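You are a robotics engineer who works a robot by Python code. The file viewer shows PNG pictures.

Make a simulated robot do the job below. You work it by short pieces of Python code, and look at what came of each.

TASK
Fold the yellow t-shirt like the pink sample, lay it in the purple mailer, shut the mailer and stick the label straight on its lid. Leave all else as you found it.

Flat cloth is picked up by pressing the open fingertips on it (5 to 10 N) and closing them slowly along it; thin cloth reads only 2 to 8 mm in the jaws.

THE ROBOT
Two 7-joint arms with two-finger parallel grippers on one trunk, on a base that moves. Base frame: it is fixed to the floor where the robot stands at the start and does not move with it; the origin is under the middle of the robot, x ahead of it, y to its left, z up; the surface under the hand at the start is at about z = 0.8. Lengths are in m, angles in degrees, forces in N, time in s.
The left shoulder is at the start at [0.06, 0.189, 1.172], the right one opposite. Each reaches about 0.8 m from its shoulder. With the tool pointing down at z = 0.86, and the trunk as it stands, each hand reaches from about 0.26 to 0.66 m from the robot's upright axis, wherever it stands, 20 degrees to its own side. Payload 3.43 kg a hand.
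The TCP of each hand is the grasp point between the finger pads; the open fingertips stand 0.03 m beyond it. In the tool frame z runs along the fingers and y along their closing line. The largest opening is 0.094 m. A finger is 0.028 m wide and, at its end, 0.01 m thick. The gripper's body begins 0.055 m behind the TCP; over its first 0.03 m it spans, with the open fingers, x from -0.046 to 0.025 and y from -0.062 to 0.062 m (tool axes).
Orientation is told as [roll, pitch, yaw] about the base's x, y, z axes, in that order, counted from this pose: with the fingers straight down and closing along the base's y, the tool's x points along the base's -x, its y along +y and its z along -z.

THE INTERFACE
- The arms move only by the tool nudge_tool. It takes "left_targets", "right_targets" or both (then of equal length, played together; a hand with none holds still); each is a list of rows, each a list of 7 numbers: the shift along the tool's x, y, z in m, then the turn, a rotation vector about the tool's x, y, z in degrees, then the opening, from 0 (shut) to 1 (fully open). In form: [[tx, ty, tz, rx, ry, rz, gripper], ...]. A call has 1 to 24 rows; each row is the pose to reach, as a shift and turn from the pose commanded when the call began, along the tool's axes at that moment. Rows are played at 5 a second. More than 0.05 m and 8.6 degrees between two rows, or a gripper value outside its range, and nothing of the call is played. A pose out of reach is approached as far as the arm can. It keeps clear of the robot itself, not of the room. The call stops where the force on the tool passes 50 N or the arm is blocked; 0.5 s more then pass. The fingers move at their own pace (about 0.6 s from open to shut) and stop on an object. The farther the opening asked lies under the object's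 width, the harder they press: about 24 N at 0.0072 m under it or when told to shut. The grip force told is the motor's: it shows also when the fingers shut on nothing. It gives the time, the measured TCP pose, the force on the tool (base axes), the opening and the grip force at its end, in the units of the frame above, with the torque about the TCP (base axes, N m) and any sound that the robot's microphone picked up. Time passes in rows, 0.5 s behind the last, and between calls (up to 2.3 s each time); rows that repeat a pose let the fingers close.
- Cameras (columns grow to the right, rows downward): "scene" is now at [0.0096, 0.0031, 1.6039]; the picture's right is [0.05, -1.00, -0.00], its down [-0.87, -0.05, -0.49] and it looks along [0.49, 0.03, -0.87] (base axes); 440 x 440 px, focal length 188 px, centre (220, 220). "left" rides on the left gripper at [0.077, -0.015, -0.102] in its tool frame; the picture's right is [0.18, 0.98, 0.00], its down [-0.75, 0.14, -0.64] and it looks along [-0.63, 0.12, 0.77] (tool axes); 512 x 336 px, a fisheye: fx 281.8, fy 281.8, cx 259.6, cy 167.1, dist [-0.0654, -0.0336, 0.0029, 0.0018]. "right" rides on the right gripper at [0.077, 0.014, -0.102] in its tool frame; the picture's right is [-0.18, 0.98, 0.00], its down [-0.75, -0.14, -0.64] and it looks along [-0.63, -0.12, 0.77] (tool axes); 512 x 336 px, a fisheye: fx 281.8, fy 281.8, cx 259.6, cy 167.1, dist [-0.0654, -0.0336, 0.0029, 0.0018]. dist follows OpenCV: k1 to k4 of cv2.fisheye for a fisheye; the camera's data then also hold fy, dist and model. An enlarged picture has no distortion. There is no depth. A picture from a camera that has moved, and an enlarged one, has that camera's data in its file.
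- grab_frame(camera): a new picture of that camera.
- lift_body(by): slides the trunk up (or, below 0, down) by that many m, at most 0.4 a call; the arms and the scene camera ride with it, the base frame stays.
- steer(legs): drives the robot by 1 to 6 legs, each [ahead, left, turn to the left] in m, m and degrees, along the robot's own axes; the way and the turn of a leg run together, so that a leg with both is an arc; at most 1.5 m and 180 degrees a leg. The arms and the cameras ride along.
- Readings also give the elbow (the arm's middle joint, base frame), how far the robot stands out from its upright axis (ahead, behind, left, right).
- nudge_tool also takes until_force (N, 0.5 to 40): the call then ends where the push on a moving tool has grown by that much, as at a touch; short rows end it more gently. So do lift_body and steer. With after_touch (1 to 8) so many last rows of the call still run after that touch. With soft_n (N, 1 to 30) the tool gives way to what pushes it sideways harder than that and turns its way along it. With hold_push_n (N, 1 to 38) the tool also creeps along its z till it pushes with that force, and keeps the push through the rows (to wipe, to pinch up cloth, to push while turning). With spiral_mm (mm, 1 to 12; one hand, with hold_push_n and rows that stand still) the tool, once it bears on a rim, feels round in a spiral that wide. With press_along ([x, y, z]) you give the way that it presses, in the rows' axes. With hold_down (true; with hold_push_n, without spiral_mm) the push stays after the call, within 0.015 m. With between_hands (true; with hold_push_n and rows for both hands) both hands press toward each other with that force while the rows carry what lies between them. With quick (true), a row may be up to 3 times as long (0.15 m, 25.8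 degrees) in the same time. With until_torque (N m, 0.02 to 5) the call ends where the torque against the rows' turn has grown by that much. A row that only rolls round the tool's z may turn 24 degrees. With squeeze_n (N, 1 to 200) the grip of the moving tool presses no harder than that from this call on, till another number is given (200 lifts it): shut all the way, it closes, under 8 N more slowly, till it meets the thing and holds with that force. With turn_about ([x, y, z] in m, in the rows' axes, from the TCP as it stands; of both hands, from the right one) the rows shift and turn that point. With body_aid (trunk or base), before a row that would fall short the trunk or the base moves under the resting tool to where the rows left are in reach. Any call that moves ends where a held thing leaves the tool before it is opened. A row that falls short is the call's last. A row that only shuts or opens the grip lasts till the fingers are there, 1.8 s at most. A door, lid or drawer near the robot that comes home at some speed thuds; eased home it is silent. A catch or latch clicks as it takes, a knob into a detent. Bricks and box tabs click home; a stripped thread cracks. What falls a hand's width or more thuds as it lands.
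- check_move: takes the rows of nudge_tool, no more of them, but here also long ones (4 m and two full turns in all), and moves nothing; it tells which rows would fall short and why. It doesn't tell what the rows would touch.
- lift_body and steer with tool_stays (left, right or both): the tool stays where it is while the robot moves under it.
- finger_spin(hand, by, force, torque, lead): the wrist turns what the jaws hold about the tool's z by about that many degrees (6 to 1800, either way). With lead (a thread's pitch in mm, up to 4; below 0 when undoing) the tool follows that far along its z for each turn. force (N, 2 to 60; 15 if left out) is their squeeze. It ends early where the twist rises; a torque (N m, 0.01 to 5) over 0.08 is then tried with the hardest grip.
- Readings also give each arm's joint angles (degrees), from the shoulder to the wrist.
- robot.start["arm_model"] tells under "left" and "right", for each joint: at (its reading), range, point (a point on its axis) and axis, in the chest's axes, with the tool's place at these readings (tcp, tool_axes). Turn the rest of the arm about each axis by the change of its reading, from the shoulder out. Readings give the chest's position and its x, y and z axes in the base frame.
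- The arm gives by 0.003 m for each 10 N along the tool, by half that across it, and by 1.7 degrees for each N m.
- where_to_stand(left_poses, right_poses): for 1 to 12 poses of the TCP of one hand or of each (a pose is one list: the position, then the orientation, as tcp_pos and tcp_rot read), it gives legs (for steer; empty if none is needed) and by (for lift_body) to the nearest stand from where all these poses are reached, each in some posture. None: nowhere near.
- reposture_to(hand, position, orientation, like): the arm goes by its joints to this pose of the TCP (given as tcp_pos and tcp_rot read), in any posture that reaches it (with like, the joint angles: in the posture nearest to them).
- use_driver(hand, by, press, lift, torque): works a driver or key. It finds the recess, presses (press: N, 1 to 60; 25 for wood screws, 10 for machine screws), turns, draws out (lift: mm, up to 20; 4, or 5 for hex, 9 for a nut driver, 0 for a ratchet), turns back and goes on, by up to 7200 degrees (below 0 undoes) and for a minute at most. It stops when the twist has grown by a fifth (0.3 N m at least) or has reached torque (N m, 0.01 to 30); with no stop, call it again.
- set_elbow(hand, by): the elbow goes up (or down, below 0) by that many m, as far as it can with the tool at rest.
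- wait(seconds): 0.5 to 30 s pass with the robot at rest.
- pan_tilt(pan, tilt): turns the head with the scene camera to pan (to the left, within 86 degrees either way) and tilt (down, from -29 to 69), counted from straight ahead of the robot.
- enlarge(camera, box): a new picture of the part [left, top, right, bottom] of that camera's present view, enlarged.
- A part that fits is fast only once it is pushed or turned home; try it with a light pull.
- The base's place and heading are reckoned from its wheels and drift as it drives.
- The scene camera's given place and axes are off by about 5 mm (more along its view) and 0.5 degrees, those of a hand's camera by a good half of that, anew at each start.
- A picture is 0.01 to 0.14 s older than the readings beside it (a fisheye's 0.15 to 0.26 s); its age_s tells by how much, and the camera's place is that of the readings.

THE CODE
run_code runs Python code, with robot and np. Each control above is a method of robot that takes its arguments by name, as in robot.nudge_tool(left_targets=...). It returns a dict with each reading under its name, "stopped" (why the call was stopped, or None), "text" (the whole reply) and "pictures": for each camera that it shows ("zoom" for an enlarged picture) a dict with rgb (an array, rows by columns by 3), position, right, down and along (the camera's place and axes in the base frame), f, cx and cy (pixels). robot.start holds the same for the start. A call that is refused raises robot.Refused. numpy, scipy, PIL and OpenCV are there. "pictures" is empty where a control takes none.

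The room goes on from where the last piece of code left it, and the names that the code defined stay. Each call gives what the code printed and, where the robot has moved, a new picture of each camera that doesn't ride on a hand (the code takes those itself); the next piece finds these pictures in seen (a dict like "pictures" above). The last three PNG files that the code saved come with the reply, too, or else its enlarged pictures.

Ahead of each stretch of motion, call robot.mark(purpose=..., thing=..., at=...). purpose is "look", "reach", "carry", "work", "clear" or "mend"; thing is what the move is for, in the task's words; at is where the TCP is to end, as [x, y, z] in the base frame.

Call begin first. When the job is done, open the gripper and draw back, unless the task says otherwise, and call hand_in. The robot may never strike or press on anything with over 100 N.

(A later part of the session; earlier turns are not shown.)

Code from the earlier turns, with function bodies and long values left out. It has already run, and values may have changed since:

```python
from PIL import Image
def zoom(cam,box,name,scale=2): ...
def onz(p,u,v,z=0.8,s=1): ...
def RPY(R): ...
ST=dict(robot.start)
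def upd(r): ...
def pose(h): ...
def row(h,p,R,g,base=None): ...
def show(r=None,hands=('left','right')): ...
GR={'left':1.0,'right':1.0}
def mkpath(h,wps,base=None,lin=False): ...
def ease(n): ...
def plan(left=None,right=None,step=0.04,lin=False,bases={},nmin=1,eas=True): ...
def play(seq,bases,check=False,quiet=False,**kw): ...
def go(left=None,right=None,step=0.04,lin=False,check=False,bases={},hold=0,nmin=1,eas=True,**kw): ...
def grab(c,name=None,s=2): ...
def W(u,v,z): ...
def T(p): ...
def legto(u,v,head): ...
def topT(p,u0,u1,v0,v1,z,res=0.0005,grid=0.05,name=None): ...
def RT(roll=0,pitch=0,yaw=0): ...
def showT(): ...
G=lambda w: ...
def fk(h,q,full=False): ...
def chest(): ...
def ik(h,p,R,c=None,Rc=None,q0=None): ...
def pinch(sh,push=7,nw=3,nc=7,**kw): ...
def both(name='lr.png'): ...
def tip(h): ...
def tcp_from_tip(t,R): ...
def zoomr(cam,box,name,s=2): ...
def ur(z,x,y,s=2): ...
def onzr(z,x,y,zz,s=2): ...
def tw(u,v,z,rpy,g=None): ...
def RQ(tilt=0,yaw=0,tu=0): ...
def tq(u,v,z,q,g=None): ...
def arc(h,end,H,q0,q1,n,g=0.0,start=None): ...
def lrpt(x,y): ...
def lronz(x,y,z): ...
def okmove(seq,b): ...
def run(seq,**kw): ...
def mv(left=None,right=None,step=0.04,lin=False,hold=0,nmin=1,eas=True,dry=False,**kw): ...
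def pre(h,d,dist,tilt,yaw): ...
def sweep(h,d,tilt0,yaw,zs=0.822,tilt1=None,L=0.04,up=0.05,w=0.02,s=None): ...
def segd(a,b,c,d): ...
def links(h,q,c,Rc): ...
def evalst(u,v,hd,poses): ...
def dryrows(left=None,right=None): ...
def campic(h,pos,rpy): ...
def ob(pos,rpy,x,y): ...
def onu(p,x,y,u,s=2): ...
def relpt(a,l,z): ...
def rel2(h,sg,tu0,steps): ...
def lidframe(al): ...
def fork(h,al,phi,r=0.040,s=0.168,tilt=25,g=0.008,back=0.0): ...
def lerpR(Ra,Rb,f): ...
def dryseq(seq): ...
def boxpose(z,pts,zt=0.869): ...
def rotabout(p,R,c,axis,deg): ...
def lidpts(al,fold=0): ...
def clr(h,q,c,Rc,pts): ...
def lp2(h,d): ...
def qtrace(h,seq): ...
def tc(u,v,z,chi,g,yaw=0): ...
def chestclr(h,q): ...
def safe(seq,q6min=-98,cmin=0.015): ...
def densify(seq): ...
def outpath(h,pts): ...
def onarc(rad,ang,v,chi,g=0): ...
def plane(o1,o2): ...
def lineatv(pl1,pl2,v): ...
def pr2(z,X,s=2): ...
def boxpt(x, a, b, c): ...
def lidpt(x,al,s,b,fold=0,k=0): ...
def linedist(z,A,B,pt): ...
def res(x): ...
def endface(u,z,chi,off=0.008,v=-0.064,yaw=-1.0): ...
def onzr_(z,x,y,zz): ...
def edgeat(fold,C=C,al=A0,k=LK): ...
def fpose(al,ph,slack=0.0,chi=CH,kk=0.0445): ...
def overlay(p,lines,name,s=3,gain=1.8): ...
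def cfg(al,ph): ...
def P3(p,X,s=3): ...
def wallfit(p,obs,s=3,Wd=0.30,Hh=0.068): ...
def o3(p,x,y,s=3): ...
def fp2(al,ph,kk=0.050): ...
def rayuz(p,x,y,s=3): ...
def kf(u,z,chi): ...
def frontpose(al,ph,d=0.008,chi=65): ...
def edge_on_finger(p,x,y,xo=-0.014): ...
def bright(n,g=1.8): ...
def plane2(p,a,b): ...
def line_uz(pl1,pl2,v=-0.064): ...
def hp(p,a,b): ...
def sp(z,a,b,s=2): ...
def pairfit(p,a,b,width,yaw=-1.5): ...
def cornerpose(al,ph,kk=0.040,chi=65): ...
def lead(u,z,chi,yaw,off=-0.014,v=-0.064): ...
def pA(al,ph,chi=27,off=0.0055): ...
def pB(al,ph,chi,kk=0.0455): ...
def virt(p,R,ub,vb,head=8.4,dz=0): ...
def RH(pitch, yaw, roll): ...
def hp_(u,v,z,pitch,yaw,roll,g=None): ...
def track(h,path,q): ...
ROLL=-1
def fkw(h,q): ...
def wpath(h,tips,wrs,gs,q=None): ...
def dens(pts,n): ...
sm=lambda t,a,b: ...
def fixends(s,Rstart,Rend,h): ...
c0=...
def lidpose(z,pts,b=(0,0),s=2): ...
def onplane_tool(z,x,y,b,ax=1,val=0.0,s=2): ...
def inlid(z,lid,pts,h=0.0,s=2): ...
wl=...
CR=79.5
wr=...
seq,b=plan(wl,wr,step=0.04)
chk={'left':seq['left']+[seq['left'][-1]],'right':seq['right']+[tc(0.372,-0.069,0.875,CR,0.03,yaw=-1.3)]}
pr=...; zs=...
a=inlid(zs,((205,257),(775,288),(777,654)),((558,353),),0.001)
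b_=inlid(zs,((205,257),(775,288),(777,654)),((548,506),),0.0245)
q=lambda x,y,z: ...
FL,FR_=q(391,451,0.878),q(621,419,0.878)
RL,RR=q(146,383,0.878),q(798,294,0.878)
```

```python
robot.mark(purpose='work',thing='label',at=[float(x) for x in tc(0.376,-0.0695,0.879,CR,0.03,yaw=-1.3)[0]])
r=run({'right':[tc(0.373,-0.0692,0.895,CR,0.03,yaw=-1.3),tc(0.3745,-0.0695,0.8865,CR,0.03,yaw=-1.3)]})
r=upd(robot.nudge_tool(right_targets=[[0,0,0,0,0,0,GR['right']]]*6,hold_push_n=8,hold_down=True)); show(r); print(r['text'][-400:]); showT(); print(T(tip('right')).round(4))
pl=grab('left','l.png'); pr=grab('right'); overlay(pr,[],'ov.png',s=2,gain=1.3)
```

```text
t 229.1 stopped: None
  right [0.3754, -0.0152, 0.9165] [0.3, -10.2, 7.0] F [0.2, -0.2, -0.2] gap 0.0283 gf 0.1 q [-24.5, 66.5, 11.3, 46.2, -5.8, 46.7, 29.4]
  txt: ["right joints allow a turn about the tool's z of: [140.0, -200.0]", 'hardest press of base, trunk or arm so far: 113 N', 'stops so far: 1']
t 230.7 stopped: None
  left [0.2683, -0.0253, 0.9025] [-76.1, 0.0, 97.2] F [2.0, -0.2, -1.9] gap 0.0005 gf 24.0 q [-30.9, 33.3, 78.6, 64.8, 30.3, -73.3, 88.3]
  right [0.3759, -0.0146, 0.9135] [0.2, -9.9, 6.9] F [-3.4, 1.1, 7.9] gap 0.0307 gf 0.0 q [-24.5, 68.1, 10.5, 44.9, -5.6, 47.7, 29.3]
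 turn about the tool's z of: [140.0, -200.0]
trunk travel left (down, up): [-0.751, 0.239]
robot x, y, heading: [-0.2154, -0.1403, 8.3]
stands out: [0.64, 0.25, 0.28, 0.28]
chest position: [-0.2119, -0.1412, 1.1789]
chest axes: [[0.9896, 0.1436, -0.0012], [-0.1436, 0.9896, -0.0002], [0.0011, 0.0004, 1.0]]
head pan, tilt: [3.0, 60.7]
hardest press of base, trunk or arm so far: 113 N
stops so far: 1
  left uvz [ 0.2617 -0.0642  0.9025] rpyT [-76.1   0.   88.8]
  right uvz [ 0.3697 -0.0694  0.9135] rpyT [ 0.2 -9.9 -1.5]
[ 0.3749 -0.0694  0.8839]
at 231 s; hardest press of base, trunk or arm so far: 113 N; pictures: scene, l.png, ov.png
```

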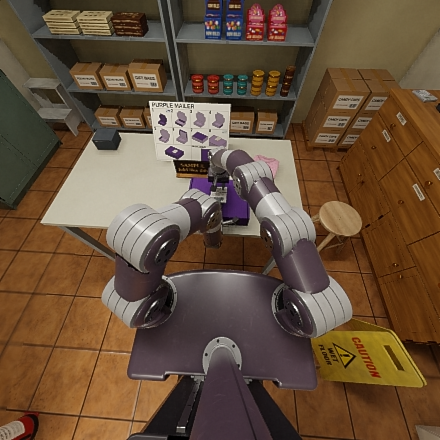

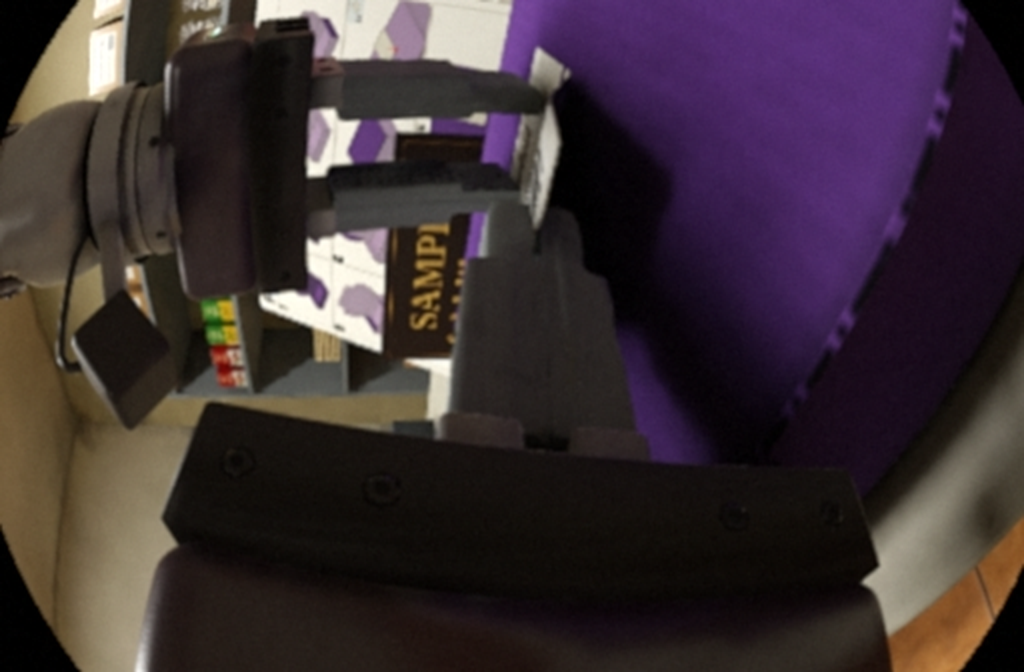

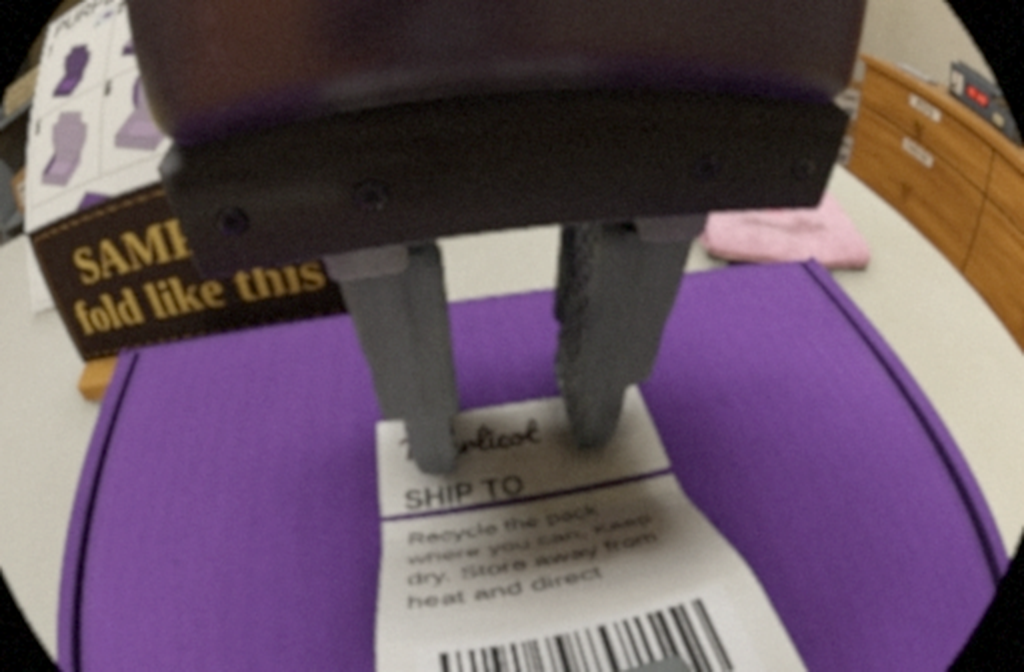

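```python
t0=T(tip('left')); go=G(0.013)
rows=[hp_(t0[0]+0.001,t0[1],t0[2]+0.001,14,-1.15,ROLL,go),hp_(t0[0]-0.004,t0[1],t0[2]+0.002,14,-1.15,ROLL,go),hp_(t0[0]-0.016,t0[1],t0[2]+0.003,14,-1.15,ROLL,go),hp_(t0[0]-0.030,t0[1]+0.001,t0[2]+0.006,14,-1.15,ROLL,go),
      hp_(0.252,-0.052,0.914,15,-1.15,ROLL,G(0.016)),hp_(0.251,-0.022,0.935,16,-1,ROLL,G(0.022)),hp_(0.255,0.018,0.955,17,-1,ROLL,G(0.028)),hp_(0.262,0.06,0.972,18,-1,ROLL,G(0.034)),hp_(0.270,0.10,0.985,19,-1,ROLL,G(0.04)),hp_(0.277,0.135,0.994,20,-1,ROLL,G(0.045)),hp_(0.28,0.155,0.998,20,-1,ROLL,G(0.05))]
if safe({'left':rows}) and dryseq({'left':rows}):
    robot.mark(purpose='clear',thing='label',at=[float(x) for x in rows[-1][0]])
    r=run({'left':rows}); showT(); print(ST['right_wrist_force'])
    sc=grab('scene'); zs=zoom('scene',[int(c0[0]-45),int(c0[1]-45),int(c0[0]+45),int(c0[1]+45)],'zs.png',2)
    pr=grab('right'); overlay(pr,[],'ov.png',s=2,gain=1.3)
```

```text
left min q6 -76.2 min chest clr 0.066 last q [ 19.    2.9  73.6  95.2 -21.1 -62.3  93.1]
True
t 233.8 stopped: None
  left [0.2259, 0.1902, 1.0077] [-70.1, 0.0, 97.5] F [-0.8, 0.5, -0.4] gap 0.0505 gf 0.1 q [19.0, 2.0, 74.7, 95.0, -21.0, -62.4, 93.0]
  txt: ["left joints allow a turn about the tool's z of: [270.0, -80.0]", 'hardest press of base, trunk or arm so far: 113 N', 'stops so far: 1']
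  left uvz [0.2513 0.1552 1.0077] rpyT [-70.1   0.   89.1]
  right uvz [ 0.3702 -0.0694  0.9136] rpyT [  0.1 -10.   -1.4]
[-0.9, -0.4, 8.0]
at 234 s; hardest press of base, trunk or arm so far: 113 N; pictures: scene, zs.png, ov.png
```

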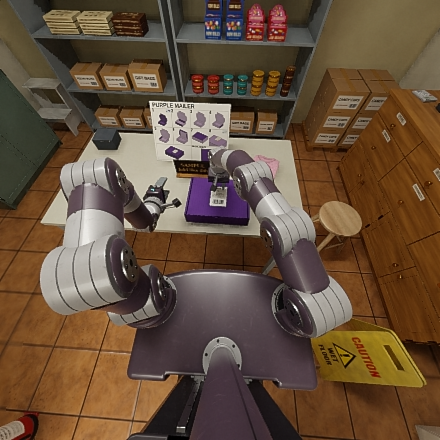

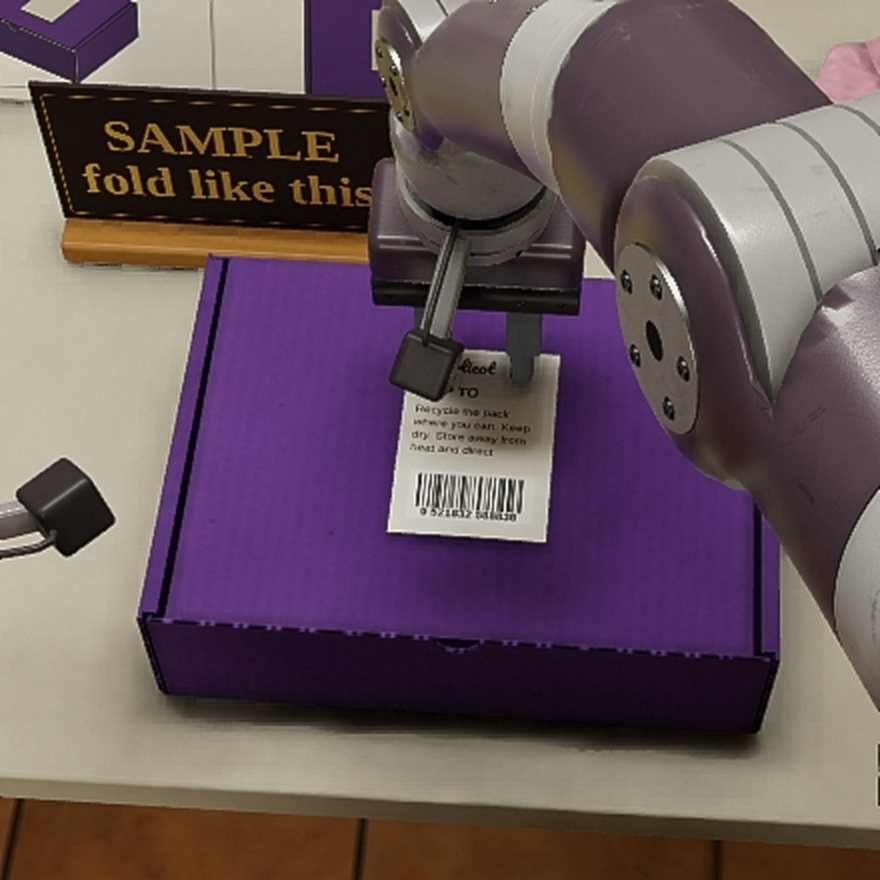

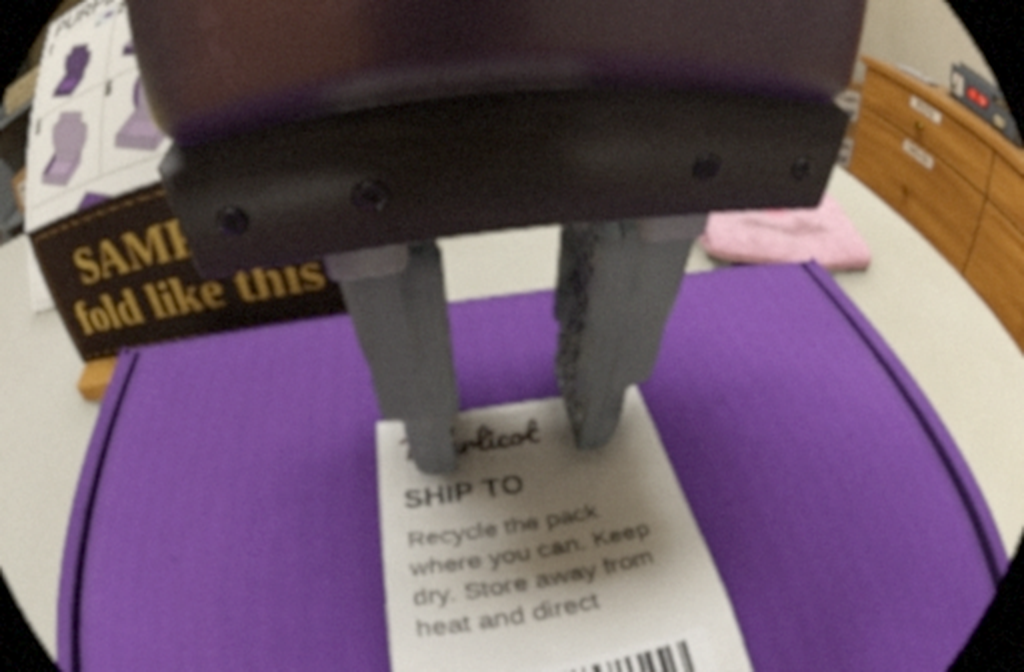

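```python
def press_at(u_from,u_to,v):
    rows=[tc(u_from-0.002,v,0.893,CR,0.0307,yaw=-1.3),tc((u_from+u_to)/2,v,0.898,CR,0.0307,yaw=-1.3),tc(u_to+0.001,v,0.893,CR,0.0307,yaw=-1.3),tc(u_to,v,0.886,CR,0.0307,yaw=-1.3)]
    robot.mark(purpose='work',thing='label',at=[float(x) for x in rows[-1][0]])
    r=run({'right':rows})
    if r is None or r['stopped']: return False
    r=upd(robot.nudge_tool(right_targets=[[0,0,0,0,0,0,GR['right']]]*6,hold_push_n=9)); print(r['stopped'],ST['right_wrist_force'],ST.get('right_mean force'),T(tip('right')).round(4))
    return not r['stopped']
ok=press_at(0.375,0.337,-0.0688) and press_at(0.337,0.296,-0.068)
sc=grab('scene'); zs=zoom('scene',[int(c0[0]-45),int(c0[1]-45),int(c0[0]+45),int(c0[1]+45)],'zs.png',2)
pr=grab('right'); overlay(pr,[],'ov.png',s=2,gain=1.3)
```

```text
t 235.1 stopped: None
  right [0.338, -0.0193, 0.9125] [0.3, -10.6, 7.0] F [0.3, -0.4, 2.4] gap 0.031 gf 0.1 q [-26.4, 56.6, 18.7, 57.4, -7.6, 37.8, 33.2]
  txt: ["right joints allow a turn about the tool's z of: [140.0, -200.0]", 'hardest press of base, trunk or arm so far: 113 N', 'stops so far: 1']
None [-0.7, -0.6, 8.4] [-0.36, -0.51, 7.84] [ 0.3372 -0.0684  0.8829]
t 238.0 stopped: None
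  right [0.2976, -0.0258, 0.9113] [0.3, -10.6, 7.0] F [0.3, 0.1, 1.4] gap 0.031 gf 0.0 q [-28.4, 48.1, 24.7, 67.1, -9.6, 30.8, 37.5]
  txt: ["right joints allow a turn about the tool's z of: [130.0, -210.0]", 'hardest press of base, trunk or arm so far: 113 N', 'stops so far: 1']
None [-2.6, -0.3, 8.8] [-1.94, -0.22, 7.64] [ 0.2963 -0.069   0.8817]
at 239 s; hardest press of base, trunk or arm so far: 113 N; pictures: scene, zs.png, ov.png
```

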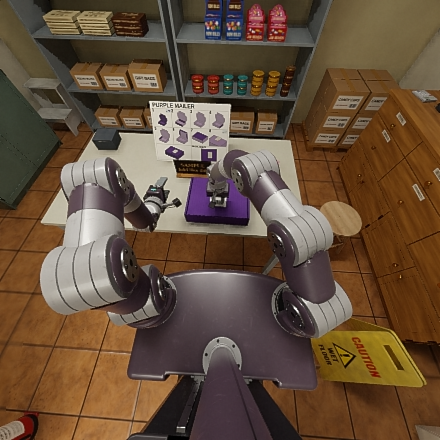

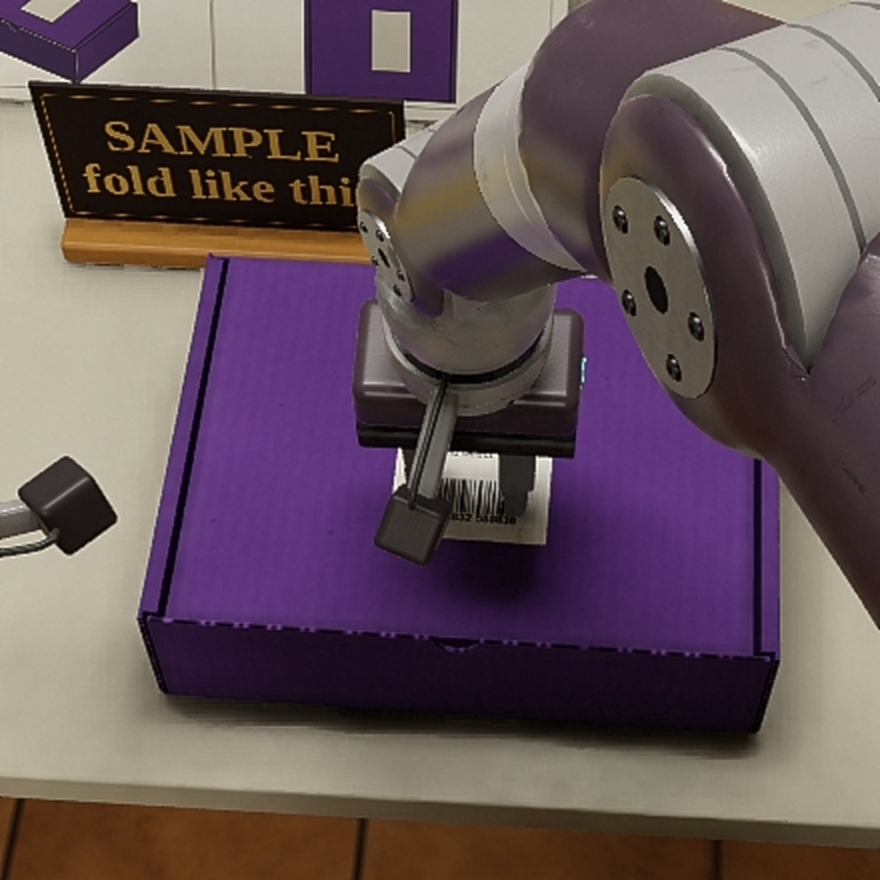

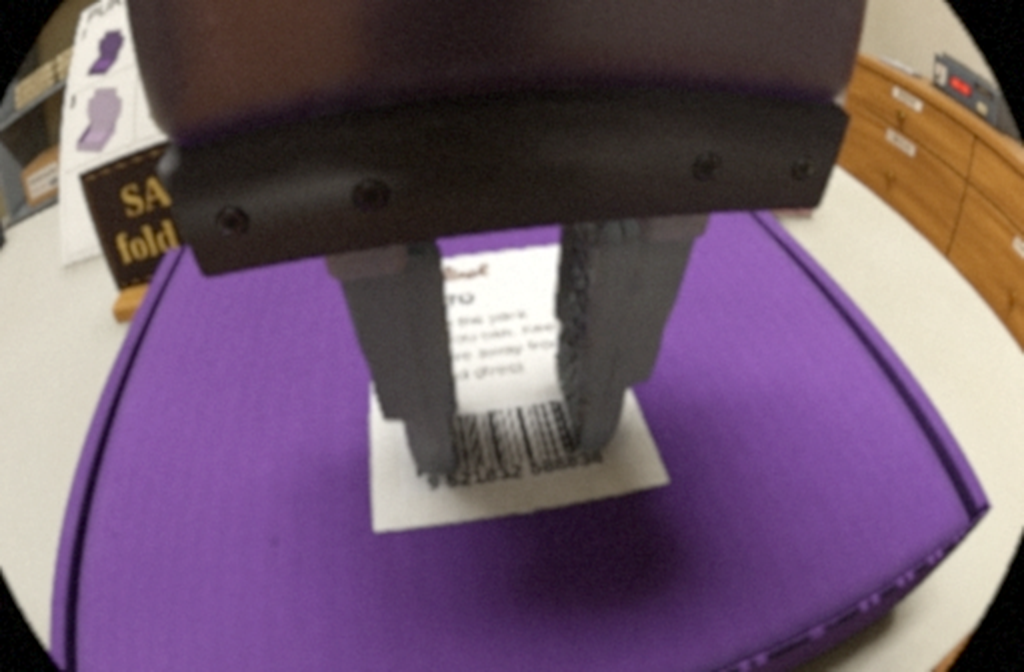

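```python
w=[tc(0.293,-0.069,0.915,CR,0.04,yaw=-1.3),tc(0.28,-0.17,0.985,78,0.065,yaw=-1.3),tc(0.265,-0.29,1.02,77,0.085,yaw=-1.3)]
seq,b=plan(None,w,step=0.045)
if safe(seq):
    robot.mark(purpose='clear',thing='label',at=[float(x) for x in w[-1][0]])
    r=run(seq); showT()
sc=grab('scene'); zs=zoom('scene',[int(c0[0]-40),int(c0[1]-35),int(c0[0]+40),int(c0[1]+45)],'zs.png',2)
zw=zoom('scene',[60,90,320,260],'zw.png',2)
pr=grab('right'); overlay(pr,[],'ov.png',s=2,gain=1.3)
```

```text
right min q6 0 min chest clr 0.223 last q [-1.1 15.6 27.6 94.2 -0.3 29.6  2.5]
t 242.6 stopped: None
  right [0.299, -0.2501, 1.0442] [0.7, -13.2, 7.4] F [-0.1, 0.2, 0.3] gap 0.085 gf 0.1 q [-0.9, 15.3, 28.4, 94.4, 0.6, 28.6, 1.1]
  txt: ["right joints allow a turn about the tool's z of: [170.0, -170.0]", 'hardest press of base, trunk or arm so far: 113 N', 'stops so far: 1']
  left uvz [0.2517 0.1546 1.0072] rpyT [-70.1  -0.1  89.1]
  right uvz [ 0.2593 -0.2911  1.0442] rpyT [  0.7 -13.2  -1. ]
at 243 s; hardest press of base, trunk or arm so far: 113 N; pictures: scene, zs.png, zw.png, ov.png
```

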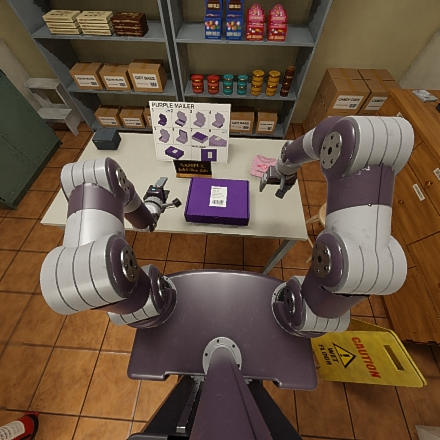

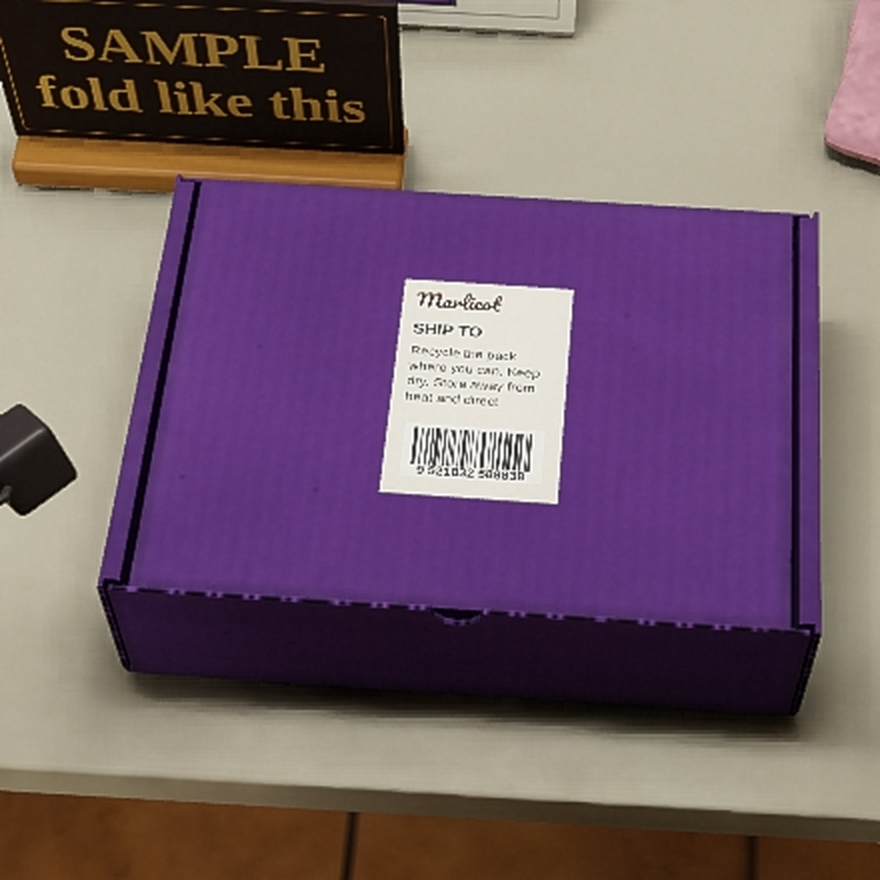

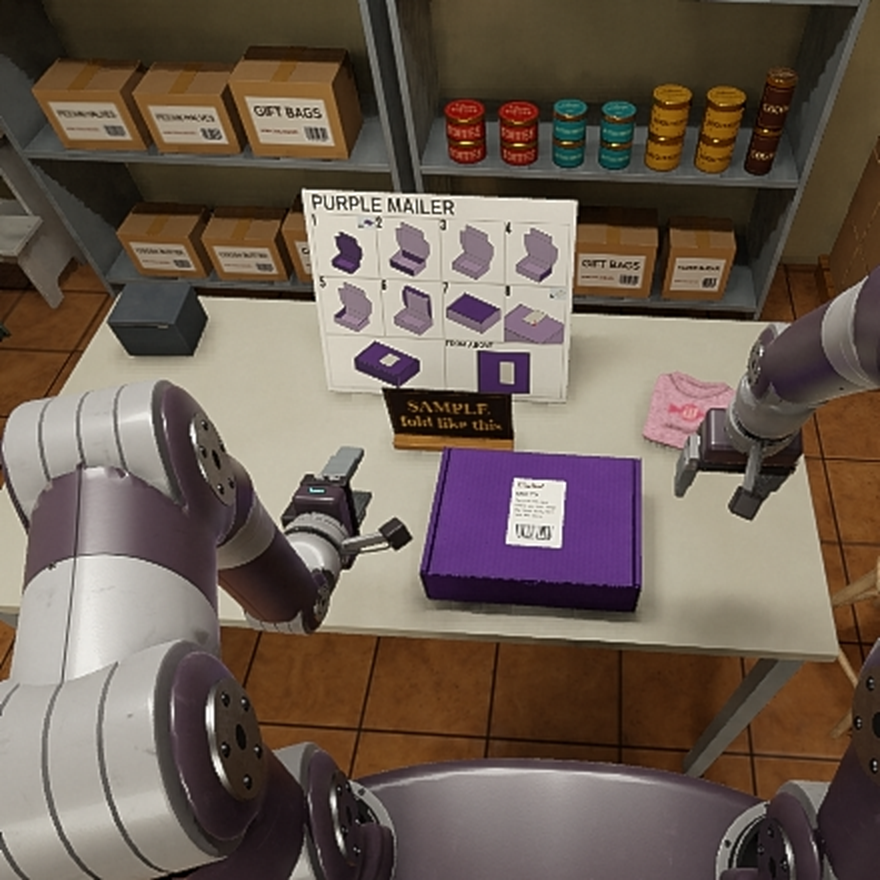

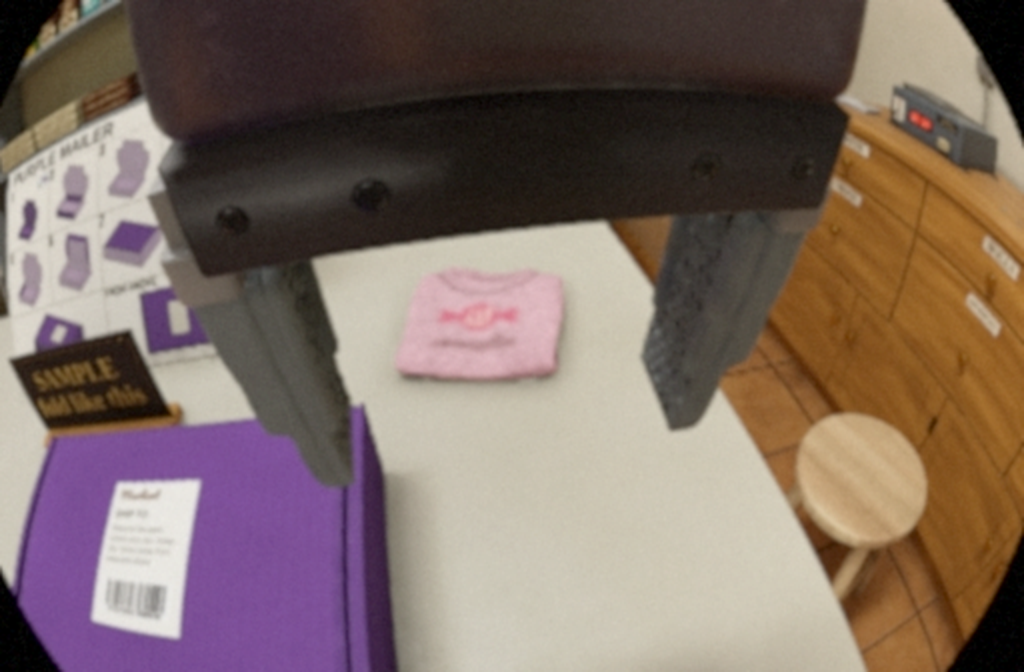

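```python
a=inlid(zs,((177,178),(818,214),(821,630)),((406,279),(574,289),(558,503),(379,492)),0.0005)
print(a.round(4).tolist(),'centre',a.mean(0).round(4))
d=a[0]+a[1]-a[2]-a[3]; e=a[0]+a[3]-a[1]-a[2]; print('angle',np.degrees(np.arctan2(d[1],d[0])).round(2),np.degrees(np.arctan2(-e[0],e[1])).round(2))
s0=robot.start['pictures']['scene']
A=topT(s0,0.1,0.85,-0.6,0.85,0.806,res=0.0015,grid=0.1,name='a.png'); B=topT(sc,0.1,0.85,-0.6,0.85,0.806,res=0.0015,grid=0.1,name='b.png')
ia,ib=Image.open('a.png'),Image.open('b.png'); im=Image.new('RGB',(ia.width,ia.height*2)); im.paste(ia,(0,0)); im.paste(ib,(0,ia.height)); im.save('cmp.png')
import os; os.remove('a.png'); os.remove('b.png')
print(ST['left_finger_gap'],ST['right_finger_gap'])
```

```text
[[0.0584, 0.0371], [0.0583, -0.0389], [-0.057, -0.0384], [-0.057, 0.0377]] centre [ 0.0006 -0.0006]
angle -0.28 -0.07
0.0505 0.085
at 243 s; hardest press of base, trunk or arm so far: 113 N; pictures: cmp.png
```

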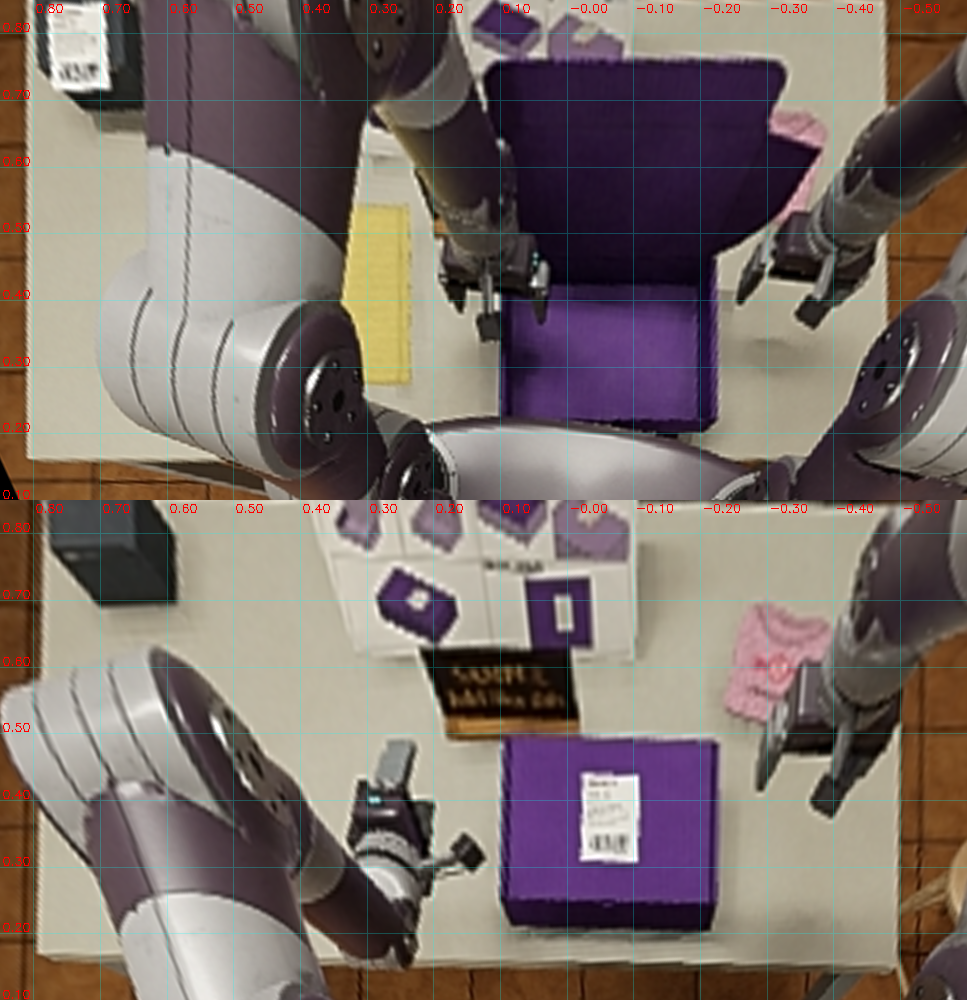

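Request:
hand_in()

```text
Handed in.
```

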